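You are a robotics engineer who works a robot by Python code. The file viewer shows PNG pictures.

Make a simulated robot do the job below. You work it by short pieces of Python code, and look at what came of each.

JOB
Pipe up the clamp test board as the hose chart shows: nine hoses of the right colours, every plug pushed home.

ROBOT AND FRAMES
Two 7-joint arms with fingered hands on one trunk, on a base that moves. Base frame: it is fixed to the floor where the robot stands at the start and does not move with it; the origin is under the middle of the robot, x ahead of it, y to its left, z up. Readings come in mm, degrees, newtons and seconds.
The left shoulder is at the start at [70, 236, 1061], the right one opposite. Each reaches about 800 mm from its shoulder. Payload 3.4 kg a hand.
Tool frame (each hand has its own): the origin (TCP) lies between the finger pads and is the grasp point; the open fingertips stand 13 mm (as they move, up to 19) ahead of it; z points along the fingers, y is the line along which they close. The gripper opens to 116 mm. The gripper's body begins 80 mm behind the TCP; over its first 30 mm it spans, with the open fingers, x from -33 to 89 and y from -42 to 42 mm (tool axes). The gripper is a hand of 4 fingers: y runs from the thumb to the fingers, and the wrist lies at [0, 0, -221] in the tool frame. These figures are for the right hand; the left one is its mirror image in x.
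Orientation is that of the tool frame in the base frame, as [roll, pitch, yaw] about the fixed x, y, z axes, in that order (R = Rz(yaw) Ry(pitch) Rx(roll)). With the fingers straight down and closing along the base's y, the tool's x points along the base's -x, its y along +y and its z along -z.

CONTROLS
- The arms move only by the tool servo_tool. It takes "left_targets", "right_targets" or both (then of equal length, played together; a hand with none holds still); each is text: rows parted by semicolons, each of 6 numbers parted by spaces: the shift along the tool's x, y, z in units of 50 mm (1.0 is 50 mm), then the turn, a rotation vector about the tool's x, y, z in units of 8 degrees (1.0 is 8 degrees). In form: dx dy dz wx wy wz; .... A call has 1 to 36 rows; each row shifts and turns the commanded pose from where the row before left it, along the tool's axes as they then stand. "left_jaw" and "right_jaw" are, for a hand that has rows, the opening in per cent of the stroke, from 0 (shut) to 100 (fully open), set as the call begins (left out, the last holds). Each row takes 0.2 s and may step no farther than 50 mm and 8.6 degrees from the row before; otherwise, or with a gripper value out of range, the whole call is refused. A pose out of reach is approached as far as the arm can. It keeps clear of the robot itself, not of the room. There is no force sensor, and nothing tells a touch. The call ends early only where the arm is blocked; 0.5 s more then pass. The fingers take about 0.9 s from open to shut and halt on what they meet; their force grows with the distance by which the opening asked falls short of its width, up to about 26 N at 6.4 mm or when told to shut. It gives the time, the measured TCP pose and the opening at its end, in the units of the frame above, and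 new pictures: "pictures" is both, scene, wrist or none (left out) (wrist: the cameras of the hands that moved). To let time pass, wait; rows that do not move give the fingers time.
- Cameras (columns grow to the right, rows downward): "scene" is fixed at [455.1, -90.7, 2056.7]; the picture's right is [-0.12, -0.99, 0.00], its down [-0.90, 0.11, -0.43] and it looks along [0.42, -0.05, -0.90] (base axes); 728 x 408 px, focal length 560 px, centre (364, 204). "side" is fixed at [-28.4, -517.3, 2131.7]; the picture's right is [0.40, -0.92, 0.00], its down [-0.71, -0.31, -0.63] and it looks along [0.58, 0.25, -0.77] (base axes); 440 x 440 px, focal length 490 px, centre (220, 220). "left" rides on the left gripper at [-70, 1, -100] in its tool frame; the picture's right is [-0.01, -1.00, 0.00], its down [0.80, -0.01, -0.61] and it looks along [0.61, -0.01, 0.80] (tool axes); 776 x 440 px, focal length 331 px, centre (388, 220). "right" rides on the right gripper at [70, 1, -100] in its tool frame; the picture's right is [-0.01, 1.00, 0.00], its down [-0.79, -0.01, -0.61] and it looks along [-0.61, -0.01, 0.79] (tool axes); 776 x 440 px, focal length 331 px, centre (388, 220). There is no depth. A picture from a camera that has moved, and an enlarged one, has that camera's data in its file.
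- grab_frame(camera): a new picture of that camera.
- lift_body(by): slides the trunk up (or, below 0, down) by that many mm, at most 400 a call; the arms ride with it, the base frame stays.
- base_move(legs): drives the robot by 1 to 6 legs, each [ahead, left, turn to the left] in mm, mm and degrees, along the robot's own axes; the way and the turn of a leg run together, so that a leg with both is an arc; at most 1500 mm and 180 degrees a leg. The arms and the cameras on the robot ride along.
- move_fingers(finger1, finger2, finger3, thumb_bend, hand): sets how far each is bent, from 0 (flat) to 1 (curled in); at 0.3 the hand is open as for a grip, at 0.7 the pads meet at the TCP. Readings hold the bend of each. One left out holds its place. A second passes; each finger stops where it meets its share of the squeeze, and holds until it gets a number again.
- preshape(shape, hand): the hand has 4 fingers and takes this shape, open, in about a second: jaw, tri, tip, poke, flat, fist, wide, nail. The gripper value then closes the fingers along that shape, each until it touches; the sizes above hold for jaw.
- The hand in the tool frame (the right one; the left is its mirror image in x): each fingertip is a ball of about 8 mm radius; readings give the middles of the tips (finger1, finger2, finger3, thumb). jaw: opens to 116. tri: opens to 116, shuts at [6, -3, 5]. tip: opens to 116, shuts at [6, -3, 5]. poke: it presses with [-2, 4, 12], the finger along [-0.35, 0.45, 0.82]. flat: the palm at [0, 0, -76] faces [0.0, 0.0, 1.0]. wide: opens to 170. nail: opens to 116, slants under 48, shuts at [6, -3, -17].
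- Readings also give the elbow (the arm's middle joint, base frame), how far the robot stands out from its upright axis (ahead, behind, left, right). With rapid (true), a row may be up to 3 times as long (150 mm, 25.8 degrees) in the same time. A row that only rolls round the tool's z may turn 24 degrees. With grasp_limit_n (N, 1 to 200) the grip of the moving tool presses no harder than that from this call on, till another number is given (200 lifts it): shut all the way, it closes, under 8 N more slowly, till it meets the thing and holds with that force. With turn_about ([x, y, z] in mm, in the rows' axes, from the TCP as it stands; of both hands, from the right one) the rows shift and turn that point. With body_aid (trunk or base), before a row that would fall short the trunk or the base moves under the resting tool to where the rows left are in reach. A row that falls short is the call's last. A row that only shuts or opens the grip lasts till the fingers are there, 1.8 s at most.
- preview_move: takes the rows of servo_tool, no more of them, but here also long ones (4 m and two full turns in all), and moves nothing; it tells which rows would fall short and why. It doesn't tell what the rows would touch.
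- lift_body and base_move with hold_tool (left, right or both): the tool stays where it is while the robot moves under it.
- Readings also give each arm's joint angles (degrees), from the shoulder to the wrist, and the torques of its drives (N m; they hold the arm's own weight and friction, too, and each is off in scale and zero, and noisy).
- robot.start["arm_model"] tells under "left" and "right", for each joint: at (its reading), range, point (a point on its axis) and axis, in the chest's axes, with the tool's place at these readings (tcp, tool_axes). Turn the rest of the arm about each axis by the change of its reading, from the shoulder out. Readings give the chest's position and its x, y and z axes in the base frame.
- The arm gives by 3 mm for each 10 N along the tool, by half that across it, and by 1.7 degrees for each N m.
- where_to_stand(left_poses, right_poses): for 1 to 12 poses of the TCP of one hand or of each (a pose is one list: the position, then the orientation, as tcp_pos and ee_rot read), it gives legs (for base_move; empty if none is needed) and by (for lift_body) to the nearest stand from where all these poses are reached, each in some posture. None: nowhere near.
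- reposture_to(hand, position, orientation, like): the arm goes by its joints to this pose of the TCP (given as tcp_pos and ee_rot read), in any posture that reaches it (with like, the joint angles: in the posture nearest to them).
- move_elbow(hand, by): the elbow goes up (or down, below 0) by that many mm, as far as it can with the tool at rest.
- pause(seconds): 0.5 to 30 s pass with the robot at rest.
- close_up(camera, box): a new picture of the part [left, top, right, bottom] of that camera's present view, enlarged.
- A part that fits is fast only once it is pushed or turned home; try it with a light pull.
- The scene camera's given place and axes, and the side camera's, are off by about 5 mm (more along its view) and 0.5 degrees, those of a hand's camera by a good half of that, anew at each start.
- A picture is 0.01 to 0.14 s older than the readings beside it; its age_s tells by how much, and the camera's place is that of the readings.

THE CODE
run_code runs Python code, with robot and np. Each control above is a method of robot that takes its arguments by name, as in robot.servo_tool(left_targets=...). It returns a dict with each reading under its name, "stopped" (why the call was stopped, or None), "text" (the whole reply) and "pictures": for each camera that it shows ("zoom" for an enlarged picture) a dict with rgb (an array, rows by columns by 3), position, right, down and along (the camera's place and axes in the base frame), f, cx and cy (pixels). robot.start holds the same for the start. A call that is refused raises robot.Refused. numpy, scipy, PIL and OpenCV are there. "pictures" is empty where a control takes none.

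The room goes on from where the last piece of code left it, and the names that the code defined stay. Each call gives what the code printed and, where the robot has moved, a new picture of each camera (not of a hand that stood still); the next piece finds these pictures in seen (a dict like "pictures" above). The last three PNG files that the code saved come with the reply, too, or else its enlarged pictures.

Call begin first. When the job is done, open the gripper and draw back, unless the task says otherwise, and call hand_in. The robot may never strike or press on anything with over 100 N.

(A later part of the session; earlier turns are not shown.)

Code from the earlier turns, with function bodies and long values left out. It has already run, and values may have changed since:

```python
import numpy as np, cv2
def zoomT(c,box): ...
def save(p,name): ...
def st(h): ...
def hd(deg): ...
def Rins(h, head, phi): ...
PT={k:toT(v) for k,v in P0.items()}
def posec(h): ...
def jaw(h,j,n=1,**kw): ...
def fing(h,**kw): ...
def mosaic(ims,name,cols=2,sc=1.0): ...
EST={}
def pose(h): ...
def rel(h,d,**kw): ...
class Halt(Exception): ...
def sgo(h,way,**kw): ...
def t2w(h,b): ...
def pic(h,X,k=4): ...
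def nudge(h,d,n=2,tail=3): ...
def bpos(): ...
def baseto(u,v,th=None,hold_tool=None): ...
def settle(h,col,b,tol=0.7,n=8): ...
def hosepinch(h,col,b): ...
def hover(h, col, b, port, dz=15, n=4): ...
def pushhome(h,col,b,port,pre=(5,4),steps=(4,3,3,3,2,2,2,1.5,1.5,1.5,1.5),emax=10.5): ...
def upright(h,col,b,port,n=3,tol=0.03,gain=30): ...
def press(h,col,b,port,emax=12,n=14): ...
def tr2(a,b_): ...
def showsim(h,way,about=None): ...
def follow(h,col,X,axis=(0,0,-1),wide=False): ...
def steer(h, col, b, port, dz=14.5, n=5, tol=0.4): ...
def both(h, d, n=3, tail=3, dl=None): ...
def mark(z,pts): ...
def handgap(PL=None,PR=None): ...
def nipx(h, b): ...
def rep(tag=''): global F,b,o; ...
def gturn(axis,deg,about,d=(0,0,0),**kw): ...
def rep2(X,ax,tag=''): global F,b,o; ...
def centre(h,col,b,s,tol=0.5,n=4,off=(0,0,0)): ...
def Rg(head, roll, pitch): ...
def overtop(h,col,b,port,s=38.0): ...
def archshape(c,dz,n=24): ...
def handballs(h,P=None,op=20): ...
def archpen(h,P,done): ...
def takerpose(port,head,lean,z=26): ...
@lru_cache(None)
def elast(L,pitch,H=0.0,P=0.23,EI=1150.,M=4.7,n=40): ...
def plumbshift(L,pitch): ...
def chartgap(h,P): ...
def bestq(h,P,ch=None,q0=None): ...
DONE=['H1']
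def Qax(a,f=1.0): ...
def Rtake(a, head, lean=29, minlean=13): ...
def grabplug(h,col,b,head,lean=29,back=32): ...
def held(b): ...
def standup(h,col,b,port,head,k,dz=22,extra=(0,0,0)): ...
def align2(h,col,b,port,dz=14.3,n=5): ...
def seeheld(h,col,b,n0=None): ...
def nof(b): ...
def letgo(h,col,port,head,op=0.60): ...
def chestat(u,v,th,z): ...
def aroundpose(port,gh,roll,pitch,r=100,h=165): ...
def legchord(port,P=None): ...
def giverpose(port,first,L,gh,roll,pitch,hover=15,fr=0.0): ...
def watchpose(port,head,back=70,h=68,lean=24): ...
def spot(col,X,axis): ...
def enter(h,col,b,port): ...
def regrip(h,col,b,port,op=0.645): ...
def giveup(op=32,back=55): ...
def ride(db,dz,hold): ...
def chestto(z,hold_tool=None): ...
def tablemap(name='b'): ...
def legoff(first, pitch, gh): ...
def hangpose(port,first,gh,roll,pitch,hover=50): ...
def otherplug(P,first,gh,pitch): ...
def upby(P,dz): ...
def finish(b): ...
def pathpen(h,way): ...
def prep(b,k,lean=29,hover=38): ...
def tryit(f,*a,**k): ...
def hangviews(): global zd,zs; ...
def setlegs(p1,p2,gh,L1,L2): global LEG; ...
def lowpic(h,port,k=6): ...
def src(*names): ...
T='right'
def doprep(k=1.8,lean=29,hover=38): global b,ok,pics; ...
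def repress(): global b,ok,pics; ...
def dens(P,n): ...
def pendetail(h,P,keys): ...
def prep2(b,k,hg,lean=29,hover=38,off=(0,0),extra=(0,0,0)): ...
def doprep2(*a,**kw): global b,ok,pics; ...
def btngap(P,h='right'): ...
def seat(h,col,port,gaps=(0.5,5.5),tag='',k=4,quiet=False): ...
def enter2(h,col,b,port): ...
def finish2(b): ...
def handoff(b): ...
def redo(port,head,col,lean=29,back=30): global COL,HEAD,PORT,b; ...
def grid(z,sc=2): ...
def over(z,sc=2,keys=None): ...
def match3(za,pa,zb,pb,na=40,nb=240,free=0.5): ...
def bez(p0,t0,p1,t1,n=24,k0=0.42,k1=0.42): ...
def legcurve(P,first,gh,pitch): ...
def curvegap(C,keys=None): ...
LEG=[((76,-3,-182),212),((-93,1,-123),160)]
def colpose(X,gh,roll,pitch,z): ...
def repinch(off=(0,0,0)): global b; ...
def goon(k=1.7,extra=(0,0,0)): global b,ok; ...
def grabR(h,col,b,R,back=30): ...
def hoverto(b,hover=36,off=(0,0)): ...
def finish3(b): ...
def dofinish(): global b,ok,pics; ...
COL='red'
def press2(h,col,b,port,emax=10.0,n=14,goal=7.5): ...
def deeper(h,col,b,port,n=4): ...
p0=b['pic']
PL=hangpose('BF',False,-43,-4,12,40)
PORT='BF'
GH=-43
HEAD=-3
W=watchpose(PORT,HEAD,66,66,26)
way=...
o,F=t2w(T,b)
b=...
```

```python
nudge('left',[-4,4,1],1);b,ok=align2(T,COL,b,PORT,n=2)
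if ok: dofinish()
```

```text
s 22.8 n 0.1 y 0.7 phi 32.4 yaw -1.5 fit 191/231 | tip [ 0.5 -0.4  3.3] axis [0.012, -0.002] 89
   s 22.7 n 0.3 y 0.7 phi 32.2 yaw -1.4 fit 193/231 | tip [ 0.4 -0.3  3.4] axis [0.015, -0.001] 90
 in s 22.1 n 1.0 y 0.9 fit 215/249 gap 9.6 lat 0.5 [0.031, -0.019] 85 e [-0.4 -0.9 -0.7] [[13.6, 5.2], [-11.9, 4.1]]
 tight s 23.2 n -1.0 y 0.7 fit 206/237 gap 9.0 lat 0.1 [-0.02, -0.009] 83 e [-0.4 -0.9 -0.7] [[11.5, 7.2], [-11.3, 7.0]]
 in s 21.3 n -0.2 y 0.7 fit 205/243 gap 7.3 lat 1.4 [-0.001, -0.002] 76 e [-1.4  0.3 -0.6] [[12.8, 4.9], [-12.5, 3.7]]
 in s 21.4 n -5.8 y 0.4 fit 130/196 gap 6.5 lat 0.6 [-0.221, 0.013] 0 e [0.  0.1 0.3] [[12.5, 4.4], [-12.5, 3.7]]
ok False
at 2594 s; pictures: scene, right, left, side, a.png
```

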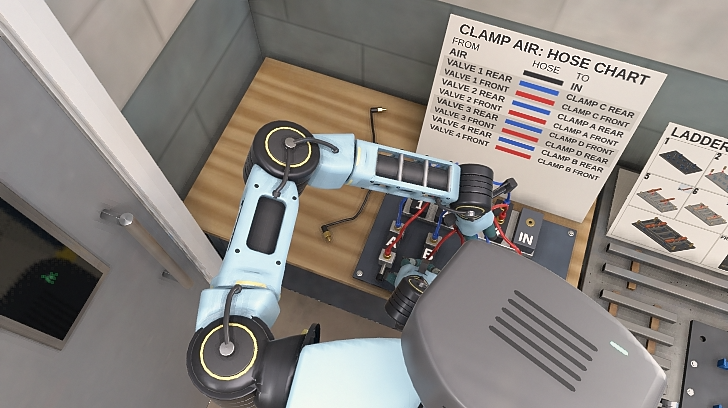

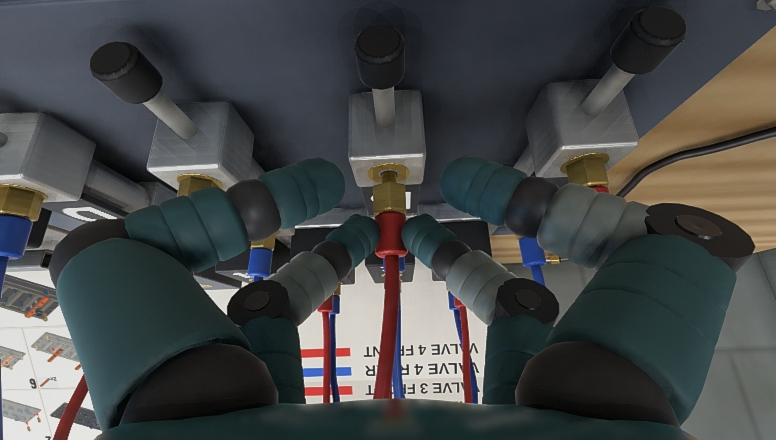

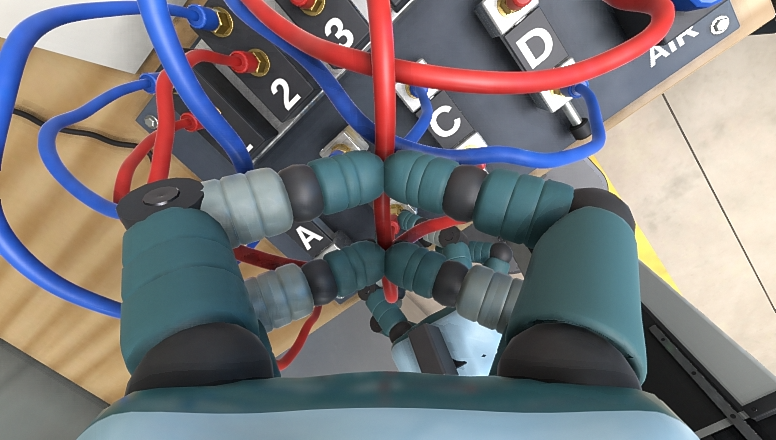

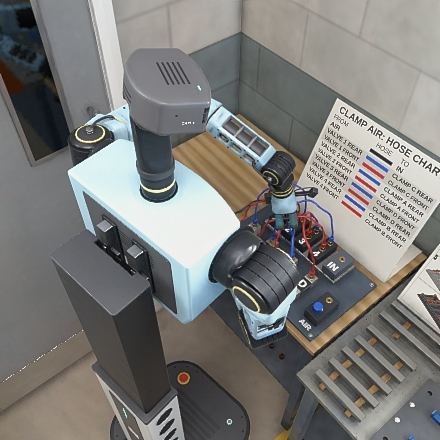

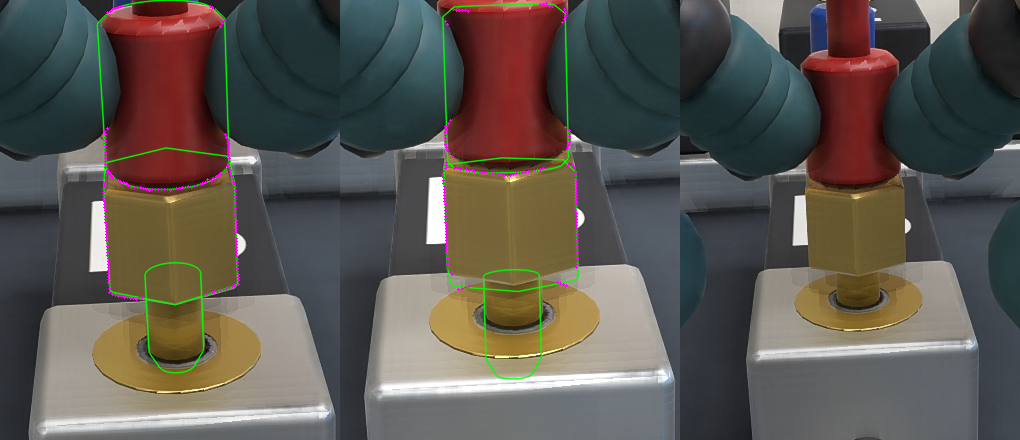

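```python
def topgrip(g0=7.0):
    global b
    EST[T]=posec(T)
    fing(T,finger2=0.65,finger3=0.65);b=seat(T,COL,PORT,(g0,g0-1.5),tag='eased');pics=[b['pic']]
    g=float(np.clip(b['sh'][2],4,9));ho=handoff(b);print(ho)
    nudge(T,np.r_[np.clip(-ho[:2]-hd(HEAD)[:2]*0.5,-3,3),37.3+g-ho[2]],3,1);b=seat(T,COL,PORT,(g,),tag='up');pics.append(b['pic'])
    fing(T,finger2=0.708,finger3=0.708);EST[T]=posec(T);b=seat(T,COL,PORT,(g,),tag='closed');pics.append(b['pic']);print(handoff(b))
    mosaic(pics+[pic(T,PT[PORT]+[0,0,25],2.5)],'a',4)
topgrip()
```

```text
eased s 19.9 n -2.5 y 0.7 fit 248/290 gap 6.8 lat 0.5 [-0.05, 0.002] 83 e [0.  0.1 0.3] [[16.3, 3.8], [-15.6, 4.4]]
[-1.8 -0.3 26.8]
up s 36.6 n -0.9 y 1.3 fit 262/292 gap 7.1 lat 0.3 [-0.042, -0.004] 68 e [ 0.1 -0.9 -0.6] [[15.1, 5.4], [-14.6, 3.8]]
closed s 36.9 n -1.1 y 0.8 fit 265/295 gap 7.0 lat 0.3 [-0.043, 0.004] 67 e [ 0.1 -0.9 -0.6] [[10.3, 4.3], [-10.1, 5.6]]
[-0.5 -0.8 44.3]
at 2597 s; pictures: scene, right, side, a.png
```

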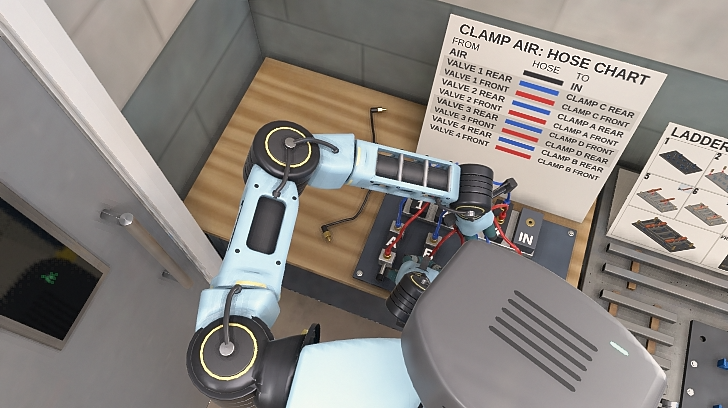

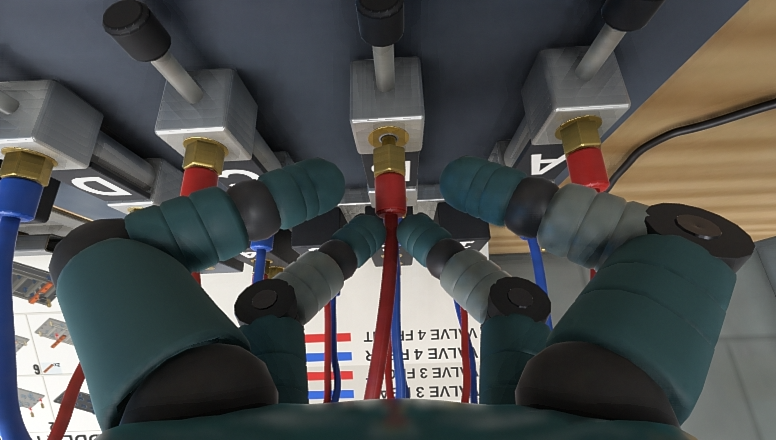

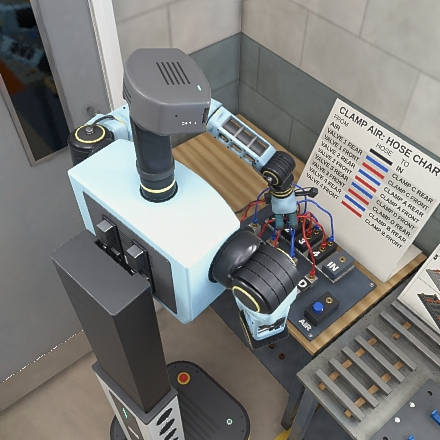

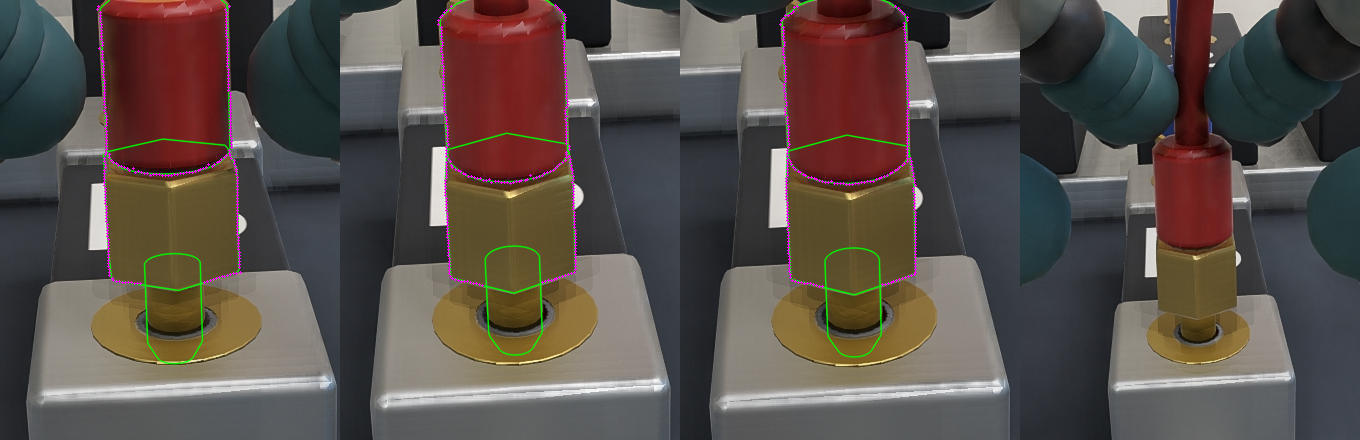

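```python
nudge(T,[1.0,0.5,-0.8],1);b=seat(T,COL,PORT,(7,));b,ok,pics=press2(T,COL,b,PORT);print(ok);mosaic(pics[-3:],'a',3)
```

```text
s 36.7 n -0.7 y 0.5 fit 259/305 gap 7.0 lat 0.4 [-0.059, -0.01] 67 e [-0.5  1.5 -0.2] [[10.3, 4.3], [-10.1, 5.6]]
-3.0 s 35.4 n -1.3 y 0.7 fit 246/290 gap 7.0 lat 0.4 [-0.062, -0.023] 67 e [-1.  -0.4  2.2] [[10.3, 4.3], [-10.1, 5.6]]
-3.0 s 34.8 n -1.3 y 1.1 fit 255/275 gap 6.5 lat 0.5 [-0.057, -0.044] 65 e [-1.5  2.1  2.9] [[8.7, 6.4], [-8.5, 5.5]]
-3.0 s 33.6 n -0.6 y 3.1 fit 221/268 gap 4.4 lat 0.3 [-0.009, -0.058] 59 e [-0.9  0.9  4.4] [[12.9, 5.5], [-6.9, 5.0]]
-3.0 s 33.2 n -0.0 y 3.1 fit 225/269 gap 4.4 lat 1.3 [-0.017, -0.048] 59 e [-1.9  1.   6.2] [[12.9, 5.5], [-6.9, 5.0]]
-2.0 s 34.2 n -1.8 y -2.8 fit 210/243 gap 0.6 lat 0.2 [-0.007, 0.026] 56 e [-2.   4.7  5.9] [[5.8, 4.0], [-12.6, 3.1]]
-2.0 s 33.1 n -1.3 y 0.3 fit 199/245 gap 0.2 lat 0.3 [-0.011, -0.001] 59 e [-1.5  3.4  5.8] [[8.9, 5.1], [-9.3, 4.3]]
-2.0 s 33.7 n -2.1 y -1.3 fit 201/243 gap 0.2 lat 0.8 [-0.012, 0.008] 57 e [-3.3  5.   8.9] [[6.5, 4.5], [-10.7, 4.9]]
True
at 2607 s; pictures: scene, right, side, a.png
```

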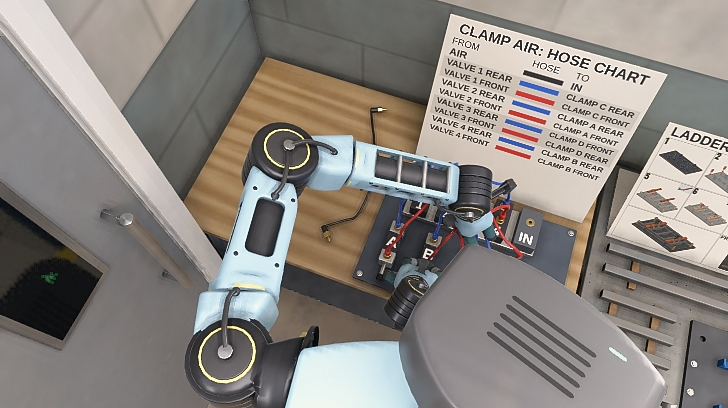

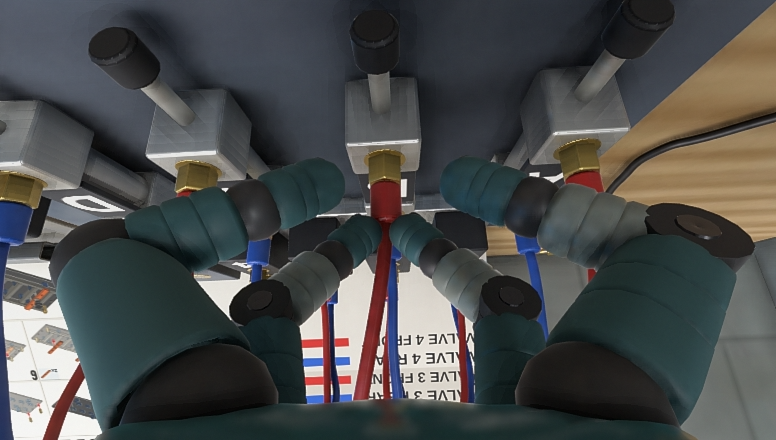

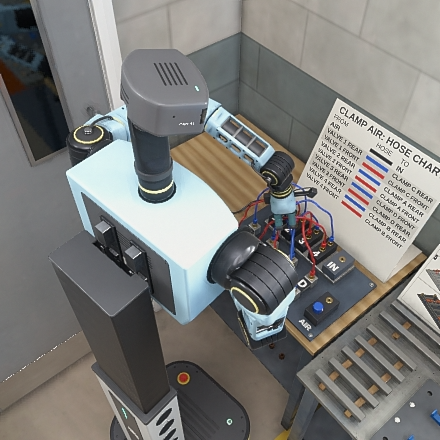

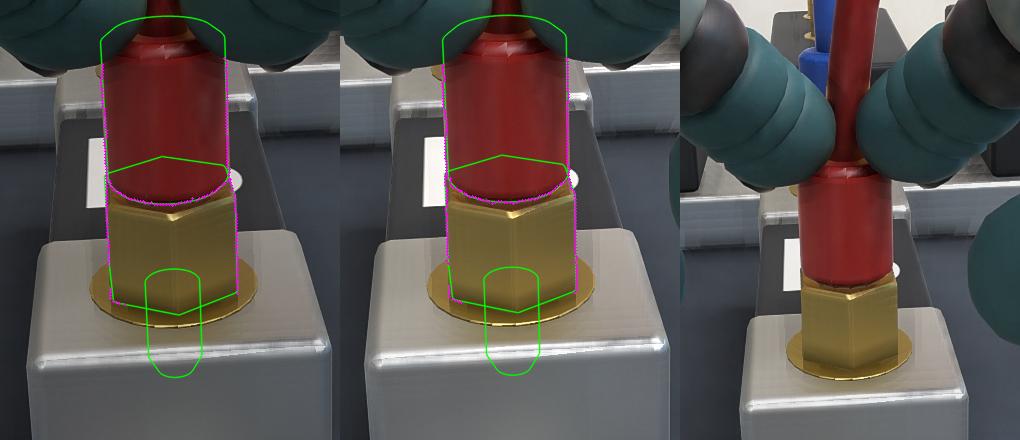

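```python
b=letgo(T,COL,PORT,HEAD)
print(b)
sgo('right',[watchpose('BF',-3,60,56,29)])
lowpic('right','BF')
```

```text
3 fit 212/269 gap 0.6 lat 0.2 [-0.007, 0.002] 61 e [-1.3  0.9 -0.6] [[21.9, 3.6], [-23.9, 3.4]]
{'o': array([ 1. ,  0.5, 35.4]), 'F': array([[ 0.5, -0.7,  0.6],
       [ 0.8,  0.6, -0. ],
       [-0.3,  0.5,  0.8]]), 'D': {'rn': 3.05, 'Ln': 10.97, 'ch': 1.83, 'rt': 2.05, 'Rh': 7.86, 'Lh': 12.05, 'rs': 6.55, 'Ls': 29.43}, 'n': 212, 'tot': 269, 'rms': 0.8189411017295959, 'off': array([[0., 0., 0.]]), 'E': [[array([], shape=(0, 2), dtype=float64), array([[446.1, 260.2],
       [322.6, 254.9],
       [322.3, 251.9],
       [322.5, 248.6],
       [320.1, 246.3],
       [319.5, 243.3],
       [318.7, 240.4],
       [318.5, 237.6],
       [317.6, 234.6],
       [317.8, 231.6],
       [317.7, 228.6],
       [317.6, 225.6],
       [317.6, 222.6],
       [317.5, 219.6],
       [317.4, 216.6],
       [317.4, 213.6],
       [317.3, 210.6],
       [317.5, 207.6],
       [317.4, 204.6],
       [317.3, 201.6],
       [317.2, 198.6],
       [317.2, 195.6],
       [317.1, 192.6],
       [316.9, 189.6],
       [317.3, 186.6],
       [316.7, 183.6],
       [316.6, 180.6],
       [316.4, 177.6],
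       [316.9, 174.6],
       [316.7, 171.6],
       [316.3, 153.6],
       [315.8, 150.6],
       [315.8, 147.6],
       [315.7, 143.4],
       [442.6, 137.1],
       [442.9, 140.1],
       [444.9, 170. ],
       [445.4, 173. ],
       [444.4, 176.1],
       [444.5, 179.1],
       [444.5, 182.1],
       [444.7, 185.1],
       [445. , 188.1],
       [445.2, 191.1],
       [445.3, 194.1],
       [445.1, 197.1],
       [445.3, 200.1],
       [445.6, 203.1],
       [445.9, 206.1],
       [446.2, 209. ],
       [446.3, 212. ],
       [446.5, 215. ],
       [446.5, 218. ],
       [446.7, 221. ],
       [447.1, 224. ],
       [447.1, 227. ],
       [447.3, 230. ],
       [447.3, 233. ],
       [446.5, 236.1],
       [446.4, 239.1],
       [446.5, 242.1],
       [446.3, 245.1],
       [446.4, 248.1],
       [446.4, 251.1],
       [446.4, 254.1],
       [446.3, 257.1],
       [446.3, 260.1]]), array([[451.5, 394. ],
       [449.8, 396.2],
       [447.8, 398.5],
       [445.8, 400.5],
       [443.6, 402.6],
       [442.9, 406.5],
       [440.6, 408.5],
       [436.7, 408.3],
       [433.9, 409.4],
       [431.2, 410.5],
       [428.6, 411.9],
       [351.5, 417.4],
       [348.3, 416.8],
       [345.5, 415.5],
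       [342.5, 414. ],
       [340.4, 411.8],
       [337.7, 410.4],
       [336.9, 406.3],
       [334.6, 404.4],
       [332.2, 402.5],
       [330.4, 400.3],
       [328.1, 398.4],
       [326.3, 395.4],
       [326.6, 392.4],
       [327.5, 389.4],
       [327.7, 386.4],
       [327.5, 383.4],
       [327.4, 380.4],
       [327.3, 377.4],
       [327.2, 374.4],
       [327.1, 371.4],
       [327.1, 368.4],
       [326.8, 365.4],
       [326.6, 362.4],
       [326.5, 359.4],
       [326.4, 356.4],
       [325.5, 353.5],
       [325.5, 350.5],
       [325.8, 347.4],
       [326.8, 344.4],
       [326.7, 341.4],
       [326.6, 338.4],
       [326.7, 335.4],
       [326.8, 332.4],
       [326.7, 329.4],
       [326.6, 326.4],
       [326.6, 323.4],
       [326.6, 320.4],
       [326.5, 317.4],
       [326.4, 314.4],
       [326.3, 311.4],
       [326.2, 308.4],
       [326. , 305.4],
       [325.9, 302.4],
       [325.8, 299.4],
       [325.8, 296.4],
       [325.7, 293.4],
       [325.6, 290.4],
       [325.5, 287.4],
       [325.5, 284.4],
       [325.4, 281.4],
       [325.4, 278.4],
       [323.7, 275.5],
       [323.5, 272.5],
       [323.5, 269.5],
       [323.5, 266.5],
       [323.5, 263.5],
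       [324. , 260.3],
       [323.8, 256.6],
       [325.5, 254.1],
       [328.1, 251.8],
       [330.7, 250. ],
       [333.2, 248.2],
       [335.1, 246. ],
       [337.5, 244.1],
       [340.1, 242.6],
       [342.6, 241. ],
       [345.3, 239.6],
       [348. , 238.5],
       [350.8, 237.4],
       [353.5, 236.3],
       [356.1, 234.6],
       [359.9, 236.7],
       [362. , 233.4],
       [365.1, 233.2],
       [368. , 232.5],
       [370.9, 232. ],
       [373.9, 231.4],
       [376.8, 230.4],
       [379.7, 229.3],
       [382.8, 229.8],
       [385.8, 230.3],
       [388.8, 230.5],
       [391.8, 230.6],
       [394.8, 230.7],
       [397.8, 230.5],
       [400.7, 232.4],
       [403.8, 231.3],
       [406.7, 231.9],
       [409.6, 233.1],
       [412.5, 233.5],
       [415.5, 234. ],
       [418.2, 235.3],
       [421.2, 235.6],
       [424. , 236.6],
       [426.7, 238. ],
       [429.3, 239.5],
       [431.6, 241.3],
       [434.3, 242.7],
       [437. , 244.2],
       [439.5, 245.9],
       [441.2, 248.5],
       [441.8, 251.9],
       [442.6, 254.4],
       [445.7, 256.5],
       [445.9, 259.5],
       [446.3, 262.5],
       [446.5, 265.5],
       [446.6, 268.5],
       [446.7, 271.5],
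       [446.7, 274.5],
       [447.3, 277.4],
       [447.4, 280.4],
       [447.5, 283.4],
       [447.6, 286.4],
       [447.7, 289.4],
       [447.8, 292.4],
       [448.3, 295.4],
       [448.4, 298.4],
       [448.5, 301.4],
       [448.6, 304.4],
       [448.7, 307.4],
       [447. , 310.5],
       [447.3, 313.5],
       [447.4, 316.5],
       [447.5, 319.5],
       [447.5, 322.5],
       [447.6, 325.5],
       [447.9, 328.5],
       [448.3, 331.4],
       [448.4, 334.4],
       [448.6, 337.4],
       [450.1, 340.4],
       [450.5, 343.3],
       [450.6, 346.3],
       [450.2, 349.4],
       [450.5, 352.4],
       [450.9, 355.3],
       [451.1, 358.3],
       [451.3, 361.3],
       [451.4, 364.3],
       [451.6, 367.3],
       [452. , 370.3],
       [451.5, 373.3],
       [450.9, 376.4],
       [450.9, 379.4],
       [451.6, 382.3],
       [453.1, 385.3],
       [453.5, 388.3],
       [453.6, 391.3]])]], 'q': 212, 'c': array([ 1.3,  0.3, 36. ]), 'z': {'position': array([  68.3,   -0.6, -100.5]), 'right': array([-0.,  1., -0.]), 'down': array([-0.8, -0. , -0.6]), 'along': array([-0.6, -0. ,  0.8]), 'f': 1325.5, 'cx': 372.0, 'cy': 420.0, 'age_s': 0.042, 'rgb': array([[[57, 61, 70],
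        [56, 61, 70],
        [56, 63, 71],
        ...,
        [50, 53, 61],
        [51, 54, 62],
        [49, 53, 60]],

       [[57, 61, 70],
        [57, 62, 71],
        [56, 62, 70],
        ...,
        [50, 52, 61],
        [50, 53, 61],
        [50, 53, 61]],

       [[57, 62, 70],
        [57, 62, 70],
        [58, 63, 71],
        ...,
        [51, 53, 62],
        [50, 53, 61],
        [51, 53, 61]],

       ...,

       [[43, 67, 70],
        [45, 69, 71],
        [46, 68, 71],
        ...,
        [20, 20, 21],
        [19, 20, 19],
        [22, 22, 21]],

       [[45, 68, 71],
        [45, 67, 70],
        [46, 68, 71],
        ...,
        [22, 23, 23],
        [19, 19, 18],
        [21, 21, 20]],

       [[46, 69, 71],
        [47, 69, 72],
        [48, 70, 73],
        ...,
        [22, 23, 23],
        [19, 20, 19],
        [25, 25, 23]]], shape=(440, 776, 3), dtype=uint8)}, 'a': array([ 0.6, -0. ,  0.8]), 'pic': array([[[31, 47, 49],
        [32, 48, 50],
        [33, 49, 50],
        ...,
        [34, 47, 47],
        [34, 46, 46],
        [35, 47, 47]],

       [[31, 48, 50],
        [32, 48, 50],
        [33, 48, 50],
        ...,
        [35, 48, 48],
        [34, 46, 46],
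        [32, 45, 45]],

       [[32, 48, 51],
        [32, 47, 50],
        [34, 48, 50],
        ...,
        [34, 47, 47],
        [34, 46, 46],
        [32, 45, 45]],

       ...,

       [[35, 38, 41],
        [35, 38, 41],
        [34, 37, 41],
        ...,
        [52, 56, 63],
        [53, 57, 64],
        [52, 56, 63]],

       [[35, 38, 41],
        [35, 38, 41],
        [35, 38, 41],
        ...,
        [53, 57, 64],
        [53, 57, 64],
        [52, 56, 62]],

       [[35, 38, 41],
        [36, 38, 41],
        [36, 38, 41],
        ...,
        [53, 56, 63],
        [53, 57, 63],
        [51, 56, 62]]], shape=(440, 340, 3), dtype=uint8), 'sh': array([0. , 0.2, 0.6]), 'aw': array([-0.,  0., -1.]), 'lat': np.float64(0.23767682549884697), 'txt': 's 36.4 n -0.1 y 1.3 fit 212/269'}
BF elev 29.6 px/mm 9.3
at 2613 s; pictures: scene, right, side, 5704_zoom.png, 5713_zoom.png
```

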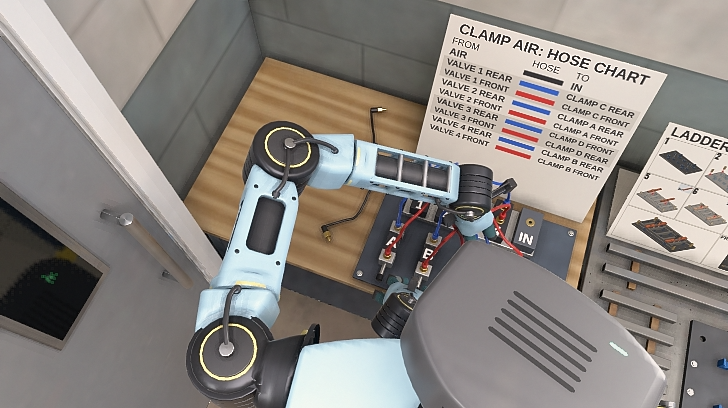

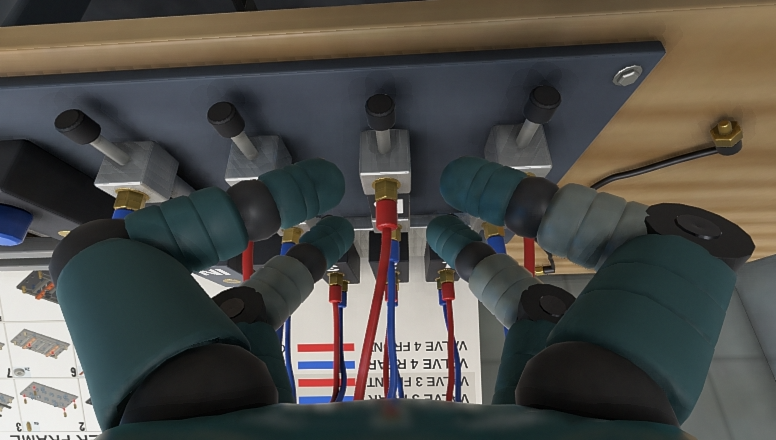

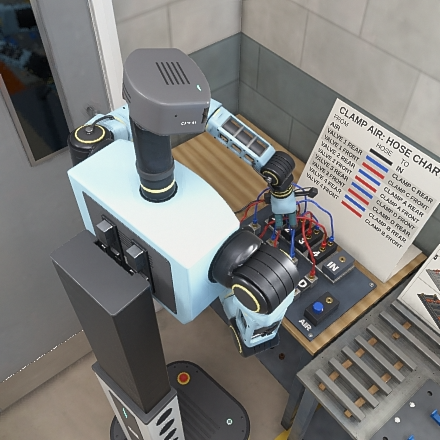

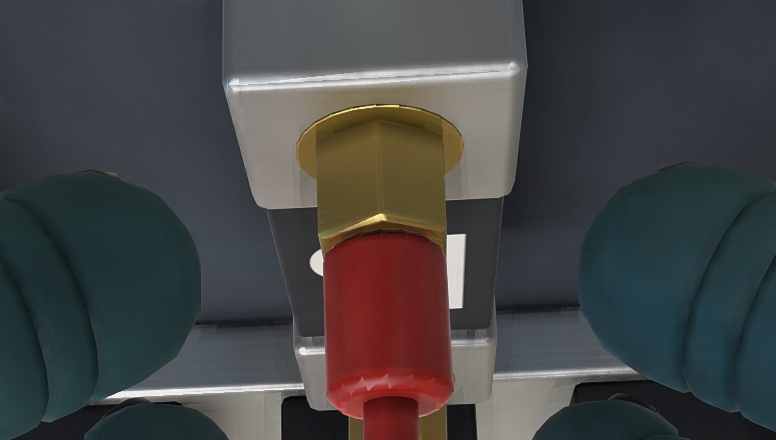

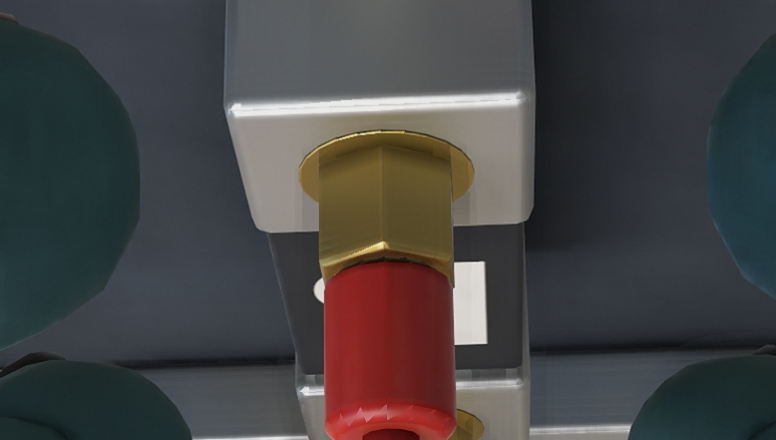

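```python
sgo('right',[([750,146,965],Rins('right',0,22))])
import inspect
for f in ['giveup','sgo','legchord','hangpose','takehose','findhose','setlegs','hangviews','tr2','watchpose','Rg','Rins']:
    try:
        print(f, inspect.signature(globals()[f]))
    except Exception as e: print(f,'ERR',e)
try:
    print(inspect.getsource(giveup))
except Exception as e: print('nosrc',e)
print(legchord('4F'))
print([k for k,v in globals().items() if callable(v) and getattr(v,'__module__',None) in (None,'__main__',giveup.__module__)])
```

```text
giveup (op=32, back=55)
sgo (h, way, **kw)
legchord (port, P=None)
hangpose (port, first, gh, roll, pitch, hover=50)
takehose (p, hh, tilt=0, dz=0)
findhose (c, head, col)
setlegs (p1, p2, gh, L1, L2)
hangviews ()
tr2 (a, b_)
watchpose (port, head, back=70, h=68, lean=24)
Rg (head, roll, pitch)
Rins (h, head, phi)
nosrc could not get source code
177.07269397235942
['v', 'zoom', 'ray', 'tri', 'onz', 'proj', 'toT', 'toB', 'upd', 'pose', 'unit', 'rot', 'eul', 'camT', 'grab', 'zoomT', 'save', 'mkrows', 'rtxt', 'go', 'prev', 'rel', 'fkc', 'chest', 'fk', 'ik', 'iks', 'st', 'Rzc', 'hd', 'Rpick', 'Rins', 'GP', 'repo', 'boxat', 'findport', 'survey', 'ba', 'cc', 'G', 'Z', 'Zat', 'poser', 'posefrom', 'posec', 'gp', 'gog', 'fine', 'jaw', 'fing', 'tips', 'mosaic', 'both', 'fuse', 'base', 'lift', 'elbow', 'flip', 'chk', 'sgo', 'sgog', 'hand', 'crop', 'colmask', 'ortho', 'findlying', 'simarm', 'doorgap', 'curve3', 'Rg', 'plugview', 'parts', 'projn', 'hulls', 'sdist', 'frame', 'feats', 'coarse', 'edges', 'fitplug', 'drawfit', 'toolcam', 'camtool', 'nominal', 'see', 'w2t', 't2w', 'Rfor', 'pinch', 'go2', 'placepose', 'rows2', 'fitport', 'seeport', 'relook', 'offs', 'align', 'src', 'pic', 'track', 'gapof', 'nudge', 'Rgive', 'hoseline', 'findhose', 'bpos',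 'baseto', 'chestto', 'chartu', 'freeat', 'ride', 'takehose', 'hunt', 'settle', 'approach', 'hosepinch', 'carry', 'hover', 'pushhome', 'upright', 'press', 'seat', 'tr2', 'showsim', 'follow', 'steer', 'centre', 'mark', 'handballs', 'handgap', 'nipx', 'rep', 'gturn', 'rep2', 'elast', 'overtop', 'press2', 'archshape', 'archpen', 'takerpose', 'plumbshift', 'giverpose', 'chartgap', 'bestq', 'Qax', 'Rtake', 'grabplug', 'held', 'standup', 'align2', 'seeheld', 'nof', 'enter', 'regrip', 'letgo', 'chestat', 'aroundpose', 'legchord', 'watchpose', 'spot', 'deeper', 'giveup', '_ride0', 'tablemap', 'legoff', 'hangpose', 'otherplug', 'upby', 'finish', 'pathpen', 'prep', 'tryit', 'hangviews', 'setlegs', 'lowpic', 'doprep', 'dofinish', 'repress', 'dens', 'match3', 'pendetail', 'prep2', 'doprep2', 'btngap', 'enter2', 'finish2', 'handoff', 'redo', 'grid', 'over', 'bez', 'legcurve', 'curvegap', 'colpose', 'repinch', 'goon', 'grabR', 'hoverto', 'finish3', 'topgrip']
at 2614 s; pictures: scene, right, side
```

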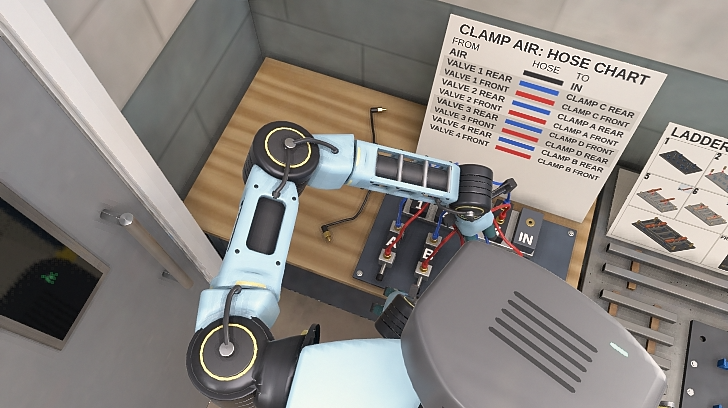

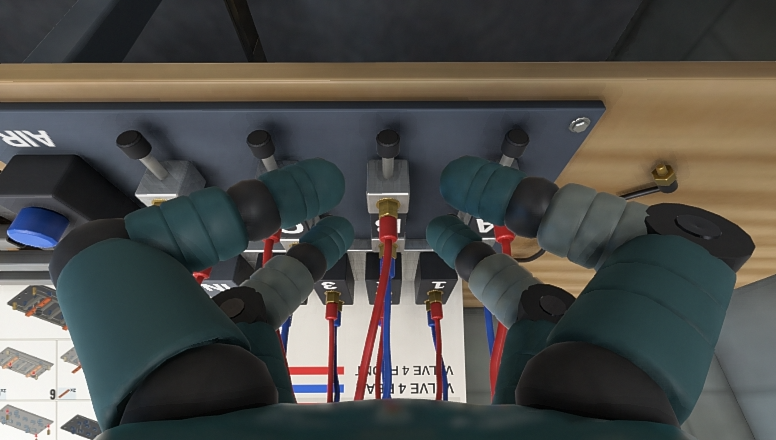

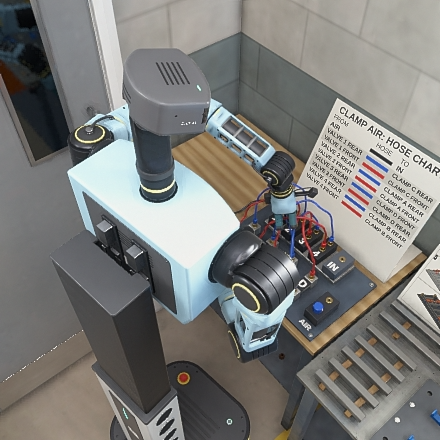

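```python
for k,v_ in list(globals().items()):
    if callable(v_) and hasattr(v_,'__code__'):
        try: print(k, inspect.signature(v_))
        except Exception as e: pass
print(pose('left'))
print(pose('right'))
print(LEG)
```

```text
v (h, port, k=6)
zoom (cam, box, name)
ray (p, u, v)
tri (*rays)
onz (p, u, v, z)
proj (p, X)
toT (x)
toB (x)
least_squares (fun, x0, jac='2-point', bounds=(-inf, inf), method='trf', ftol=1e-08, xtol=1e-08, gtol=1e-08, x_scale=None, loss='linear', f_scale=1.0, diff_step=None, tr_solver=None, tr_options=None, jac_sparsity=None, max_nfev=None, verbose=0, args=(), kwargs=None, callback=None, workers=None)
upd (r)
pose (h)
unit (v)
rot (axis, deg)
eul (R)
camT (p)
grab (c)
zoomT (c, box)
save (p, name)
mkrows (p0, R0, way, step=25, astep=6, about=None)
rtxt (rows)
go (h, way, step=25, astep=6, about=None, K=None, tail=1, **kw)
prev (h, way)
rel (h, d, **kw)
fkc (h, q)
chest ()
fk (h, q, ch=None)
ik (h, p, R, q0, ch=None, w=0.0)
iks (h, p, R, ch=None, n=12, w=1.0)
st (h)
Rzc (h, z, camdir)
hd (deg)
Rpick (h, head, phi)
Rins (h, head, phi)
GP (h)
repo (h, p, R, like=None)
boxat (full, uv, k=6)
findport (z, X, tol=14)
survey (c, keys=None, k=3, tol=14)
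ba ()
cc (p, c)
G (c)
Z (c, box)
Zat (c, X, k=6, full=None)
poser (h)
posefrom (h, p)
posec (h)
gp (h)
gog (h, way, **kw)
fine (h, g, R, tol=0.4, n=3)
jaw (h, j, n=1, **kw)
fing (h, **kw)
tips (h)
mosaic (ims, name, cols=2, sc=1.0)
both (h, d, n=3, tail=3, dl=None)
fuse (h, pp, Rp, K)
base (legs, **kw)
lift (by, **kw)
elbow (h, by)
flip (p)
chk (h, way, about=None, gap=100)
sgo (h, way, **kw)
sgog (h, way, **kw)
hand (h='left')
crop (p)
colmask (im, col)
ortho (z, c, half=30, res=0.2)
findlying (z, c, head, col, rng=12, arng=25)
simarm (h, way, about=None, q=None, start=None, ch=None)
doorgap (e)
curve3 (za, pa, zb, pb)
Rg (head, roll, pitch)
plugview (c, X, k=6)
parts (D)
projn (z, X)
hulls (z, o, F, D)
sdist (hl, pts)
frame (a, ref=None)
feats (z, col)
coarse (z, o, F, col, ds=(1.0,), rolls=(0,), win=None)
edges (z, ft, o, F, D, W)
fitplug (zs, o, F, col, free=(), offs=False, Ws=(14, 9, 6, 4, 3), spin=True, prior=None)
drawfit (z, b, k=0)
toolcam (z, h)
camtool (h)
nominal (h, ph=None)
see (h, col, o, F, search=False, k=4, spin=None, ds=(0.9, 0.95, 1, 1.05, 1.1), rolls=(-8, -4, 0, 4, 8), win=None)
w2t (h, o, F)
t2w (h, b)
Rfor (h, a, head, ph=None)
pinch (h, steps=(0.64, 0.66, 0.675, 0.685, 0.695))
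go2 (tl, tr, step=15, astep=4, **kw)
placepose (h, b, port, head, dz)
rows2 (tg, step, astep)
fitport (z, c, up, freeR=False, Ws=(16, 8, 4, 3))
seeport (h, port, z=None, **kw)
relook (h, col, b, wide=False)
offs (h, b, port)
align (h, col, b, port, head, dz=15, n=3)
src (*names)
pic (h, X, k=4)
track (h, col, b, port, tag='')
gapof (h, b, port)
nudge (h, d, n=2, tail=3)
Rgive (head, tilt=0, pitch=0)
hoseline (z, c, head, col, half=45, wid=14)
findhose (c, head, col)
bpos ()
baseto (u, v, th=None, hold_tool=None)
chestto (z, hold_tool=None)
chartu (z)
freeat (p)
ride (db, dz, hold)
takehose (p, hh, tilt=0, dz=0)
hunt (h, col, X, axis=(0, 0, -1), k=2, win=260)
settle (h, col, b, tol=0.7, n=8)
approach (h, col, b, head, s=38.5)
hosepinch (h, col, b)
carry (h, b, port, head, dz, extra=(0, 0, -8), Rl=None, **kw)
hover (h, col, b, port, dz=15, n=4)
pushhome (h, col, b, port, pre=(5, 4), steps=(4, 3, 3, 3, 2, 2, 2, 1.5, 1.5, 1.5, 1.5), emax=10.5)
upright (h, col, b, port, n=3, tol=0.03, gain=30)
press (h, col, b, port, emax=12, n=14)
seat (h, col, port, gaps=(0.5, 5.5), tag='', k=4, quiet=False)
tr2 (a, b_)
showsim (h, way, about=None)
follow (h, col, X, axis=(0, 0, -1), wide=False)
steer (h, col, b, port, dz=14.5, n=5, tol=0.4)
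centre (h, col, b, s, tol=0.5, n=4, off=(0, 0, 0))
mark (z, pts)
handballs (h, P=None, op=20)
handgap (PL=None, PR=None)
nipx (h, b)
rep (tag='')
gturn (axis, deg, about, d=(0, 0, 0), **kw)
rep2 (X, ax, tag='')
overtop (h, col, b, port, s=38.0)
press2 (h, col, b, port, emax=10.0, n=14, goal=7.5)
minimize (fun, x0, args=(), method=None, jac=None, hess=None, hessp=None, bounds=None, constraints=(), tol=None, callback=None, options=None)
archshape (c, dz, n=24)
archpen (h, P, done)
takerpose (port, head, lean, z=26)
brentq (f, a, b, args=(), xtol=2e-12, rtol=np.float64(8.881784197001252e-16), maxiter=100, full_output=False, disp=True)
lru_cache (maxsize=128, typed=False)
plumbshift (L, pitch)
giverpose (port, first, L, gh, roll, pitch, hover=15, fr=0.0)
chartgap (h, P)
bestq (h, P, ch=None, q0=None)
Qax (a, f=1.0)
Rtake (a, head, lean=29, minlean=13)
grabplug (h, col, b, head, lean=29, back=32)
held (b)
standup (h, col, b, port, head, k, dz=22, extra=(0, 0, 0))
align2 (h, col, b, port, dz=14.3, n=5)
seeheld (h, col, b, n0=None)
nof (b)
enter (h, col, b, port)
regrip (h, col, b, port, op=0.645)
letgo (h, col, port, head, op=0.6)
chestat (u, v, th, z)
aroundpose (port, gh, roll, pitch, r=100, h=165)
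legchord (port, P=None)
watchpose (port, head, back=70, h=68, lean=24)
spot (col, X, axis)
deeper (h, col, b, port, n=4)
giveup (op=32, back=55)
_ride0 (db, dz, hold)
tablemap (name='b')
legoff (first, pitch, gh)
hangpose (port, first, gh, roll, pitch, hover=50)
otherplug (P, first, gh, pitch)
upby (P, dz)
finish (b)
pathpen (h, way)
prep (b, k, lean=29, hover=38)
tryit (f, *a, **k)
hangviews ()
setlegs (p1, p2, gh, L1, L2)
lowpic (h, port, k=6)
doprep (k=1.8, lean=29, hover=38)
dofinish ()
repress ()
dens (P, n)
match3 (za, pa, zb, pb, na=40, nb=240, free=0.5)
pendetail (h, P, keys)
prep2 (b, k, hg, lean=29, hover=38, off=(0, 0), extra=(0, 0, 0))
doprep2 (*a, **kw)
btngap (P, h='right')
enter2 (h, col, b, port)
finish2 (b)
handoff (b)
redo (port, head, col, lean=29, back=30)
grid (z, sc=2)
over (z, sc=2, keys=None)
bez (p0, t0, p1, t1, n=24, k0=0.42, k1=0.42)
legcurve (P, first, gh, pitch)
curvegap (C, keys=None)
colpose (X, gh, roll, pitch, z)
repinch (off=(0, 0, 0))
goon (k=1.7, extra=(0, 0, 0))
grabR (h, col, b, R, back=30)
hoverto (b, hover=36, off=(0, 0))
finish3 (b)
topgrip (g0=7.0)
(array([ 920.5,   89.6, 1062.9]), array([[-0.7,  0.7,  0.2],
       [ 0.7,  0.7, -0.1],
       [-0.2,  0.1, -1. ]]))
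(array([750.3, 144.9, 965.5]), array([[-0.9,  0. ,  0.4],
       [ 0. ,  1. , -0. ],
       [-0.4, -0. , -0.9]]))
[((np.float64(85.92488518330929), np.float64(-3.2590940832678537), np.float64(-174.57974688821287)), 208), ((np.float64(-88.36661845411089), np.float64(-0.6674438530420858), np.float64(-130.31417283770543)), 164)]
at 2614 s; pictures: none, as the robot has not moved
```

```python
rel('left',[0,0,14])
print(legchord('4F'), pose('left')[0])
giveup(24,80)
DONE.append('H8')
print(pose('left')[0], DONE)
```

```text
188.07240898821522 [ 920.1   89.4 1076.6]
[ 903.7   97.3 1154.1] ['H1', 'H2', 'H3', 'H4', 'H6', 'H5', 'H7', 'H8']
at 2620 s; pictures: scene, left, side
```

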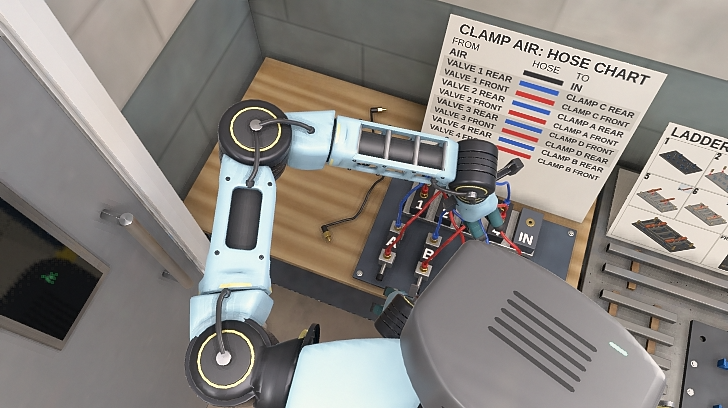

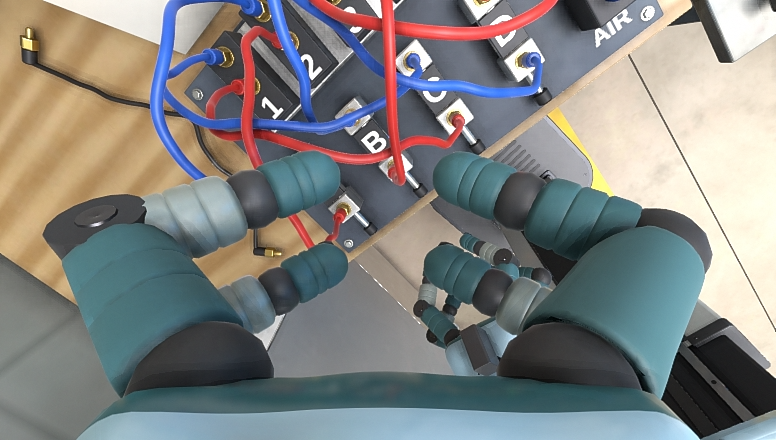

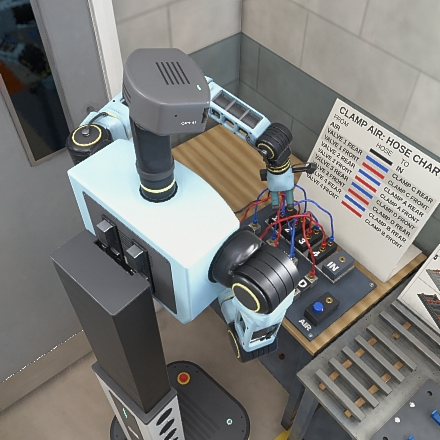

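```python
sgo('left',[([980,200,1200],Rg(-25,12,10)),([985,330,1215],Rg(-10,10,6))])
way=[([755,60,975],Rins('right',5,18)),([770,-55,985],Rins('right',20,18)),([870,-140,1005],Rins('right',45,20)),([965,-160,1100],Rins('right',50,25)),([985,-125,1215],Rins('right',45,25))]
print(pathpen('right',way))
for w in way: print(btngap((np.array(w[0],float),w[1])))
```

```text
Traceback (most recent call last):
  File "code295", line 3, in <module>
    print(pathpen('right',way))
          ~~~~~~~^^^^^^^^^^^^^
  File "code160", line 8, in pathpen
    rv=Ro.from_matrix(a_[1].T@w[1]).as_rotvec();out.append(min(min(archpen(h,(a_[0]+(w[0]-a_[0])*f,a_[1]@Ro.from_rotvec(rv*f).as_matrix()),DONE).values()) for f in np.linspace(.1,1,10)));a_=w
                                                           ~~~^^^^^^^^^^^^^^^^^^^^^^^^^^^^^^^^^^^^^^^^^^^^^^^^^^^^^^^^^^^^^^^^^^^^^^^^^^^^^^^^^^^^^^^^^^^^^^^^^^^^^^^^^^^^^^^^^^^^^^^^^^^
  File "code160", line 8, in <genexpr>
    rv=Ro.from_matrix(a_[1].T@w[1]).as_rotvec();out.append(min(min(archpen(h,(a_[0]+(w[0]-a_[0])*f,a_[1]@Ro.from_rotvec(rv*f).as_matrix()),DONE).values()) for f in np.linspace(.1,1,10)));a_=w
                                                                                     ~~~~^~~~~~
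TypeError: unsupported operand type(s) for -: 'list' and 'list'
at 2624 s; pictures: scene, left, side
```

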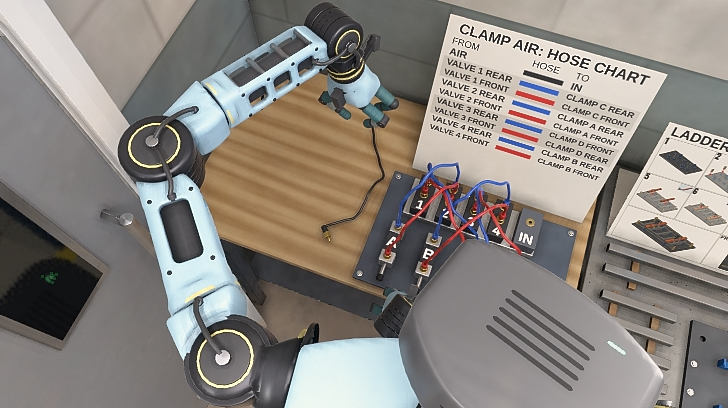

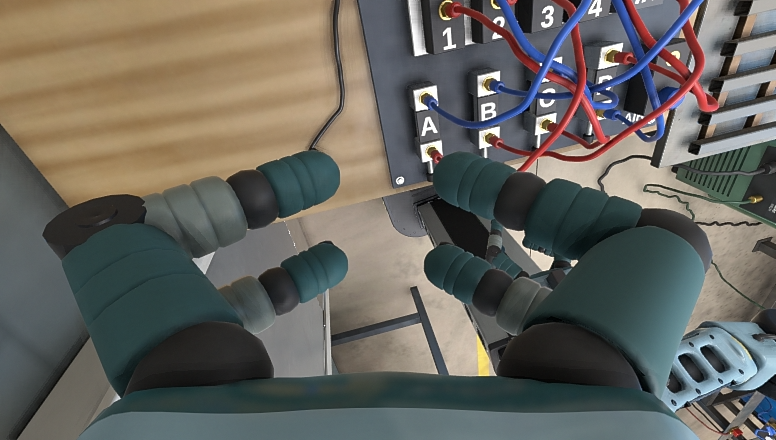

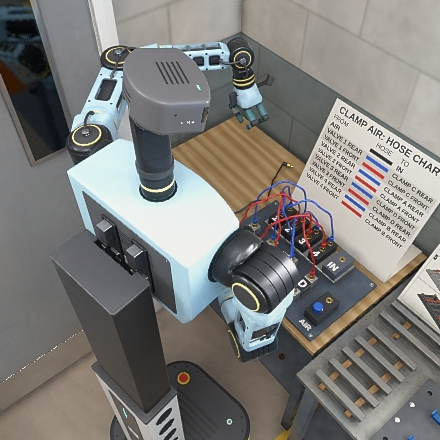

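```python
A=lambda *a: np.array(a,float)
way=[(A(*w[0]),w[1]) for w in way]
print(pathpen('right',way))
for w in way: print(btngap(w))
```

```text
[78, 69, 63, 82, 111]
(158.0, 15)
(86.0, 17)
(79.3, 25)
(193.3, 21)
(304.3, 21)
at 2624 s; pictures: none, as the robot has not moved
```

```python
sgo('right',way)
jaw('left',12)
print(pose('right')[0], bpos())
z=zoomT('scene',[290,90,430,260]); save(z,'a.png')
z2=zoomT('side',[215,130,320,235]); save(z2,'b.png')
```

```text
[ 984.5 -124.6 1214.8] [460.8  55.    7.9]
at 2631 s; pictures: scene, right, left, side, a.png.png, b.png.png
```

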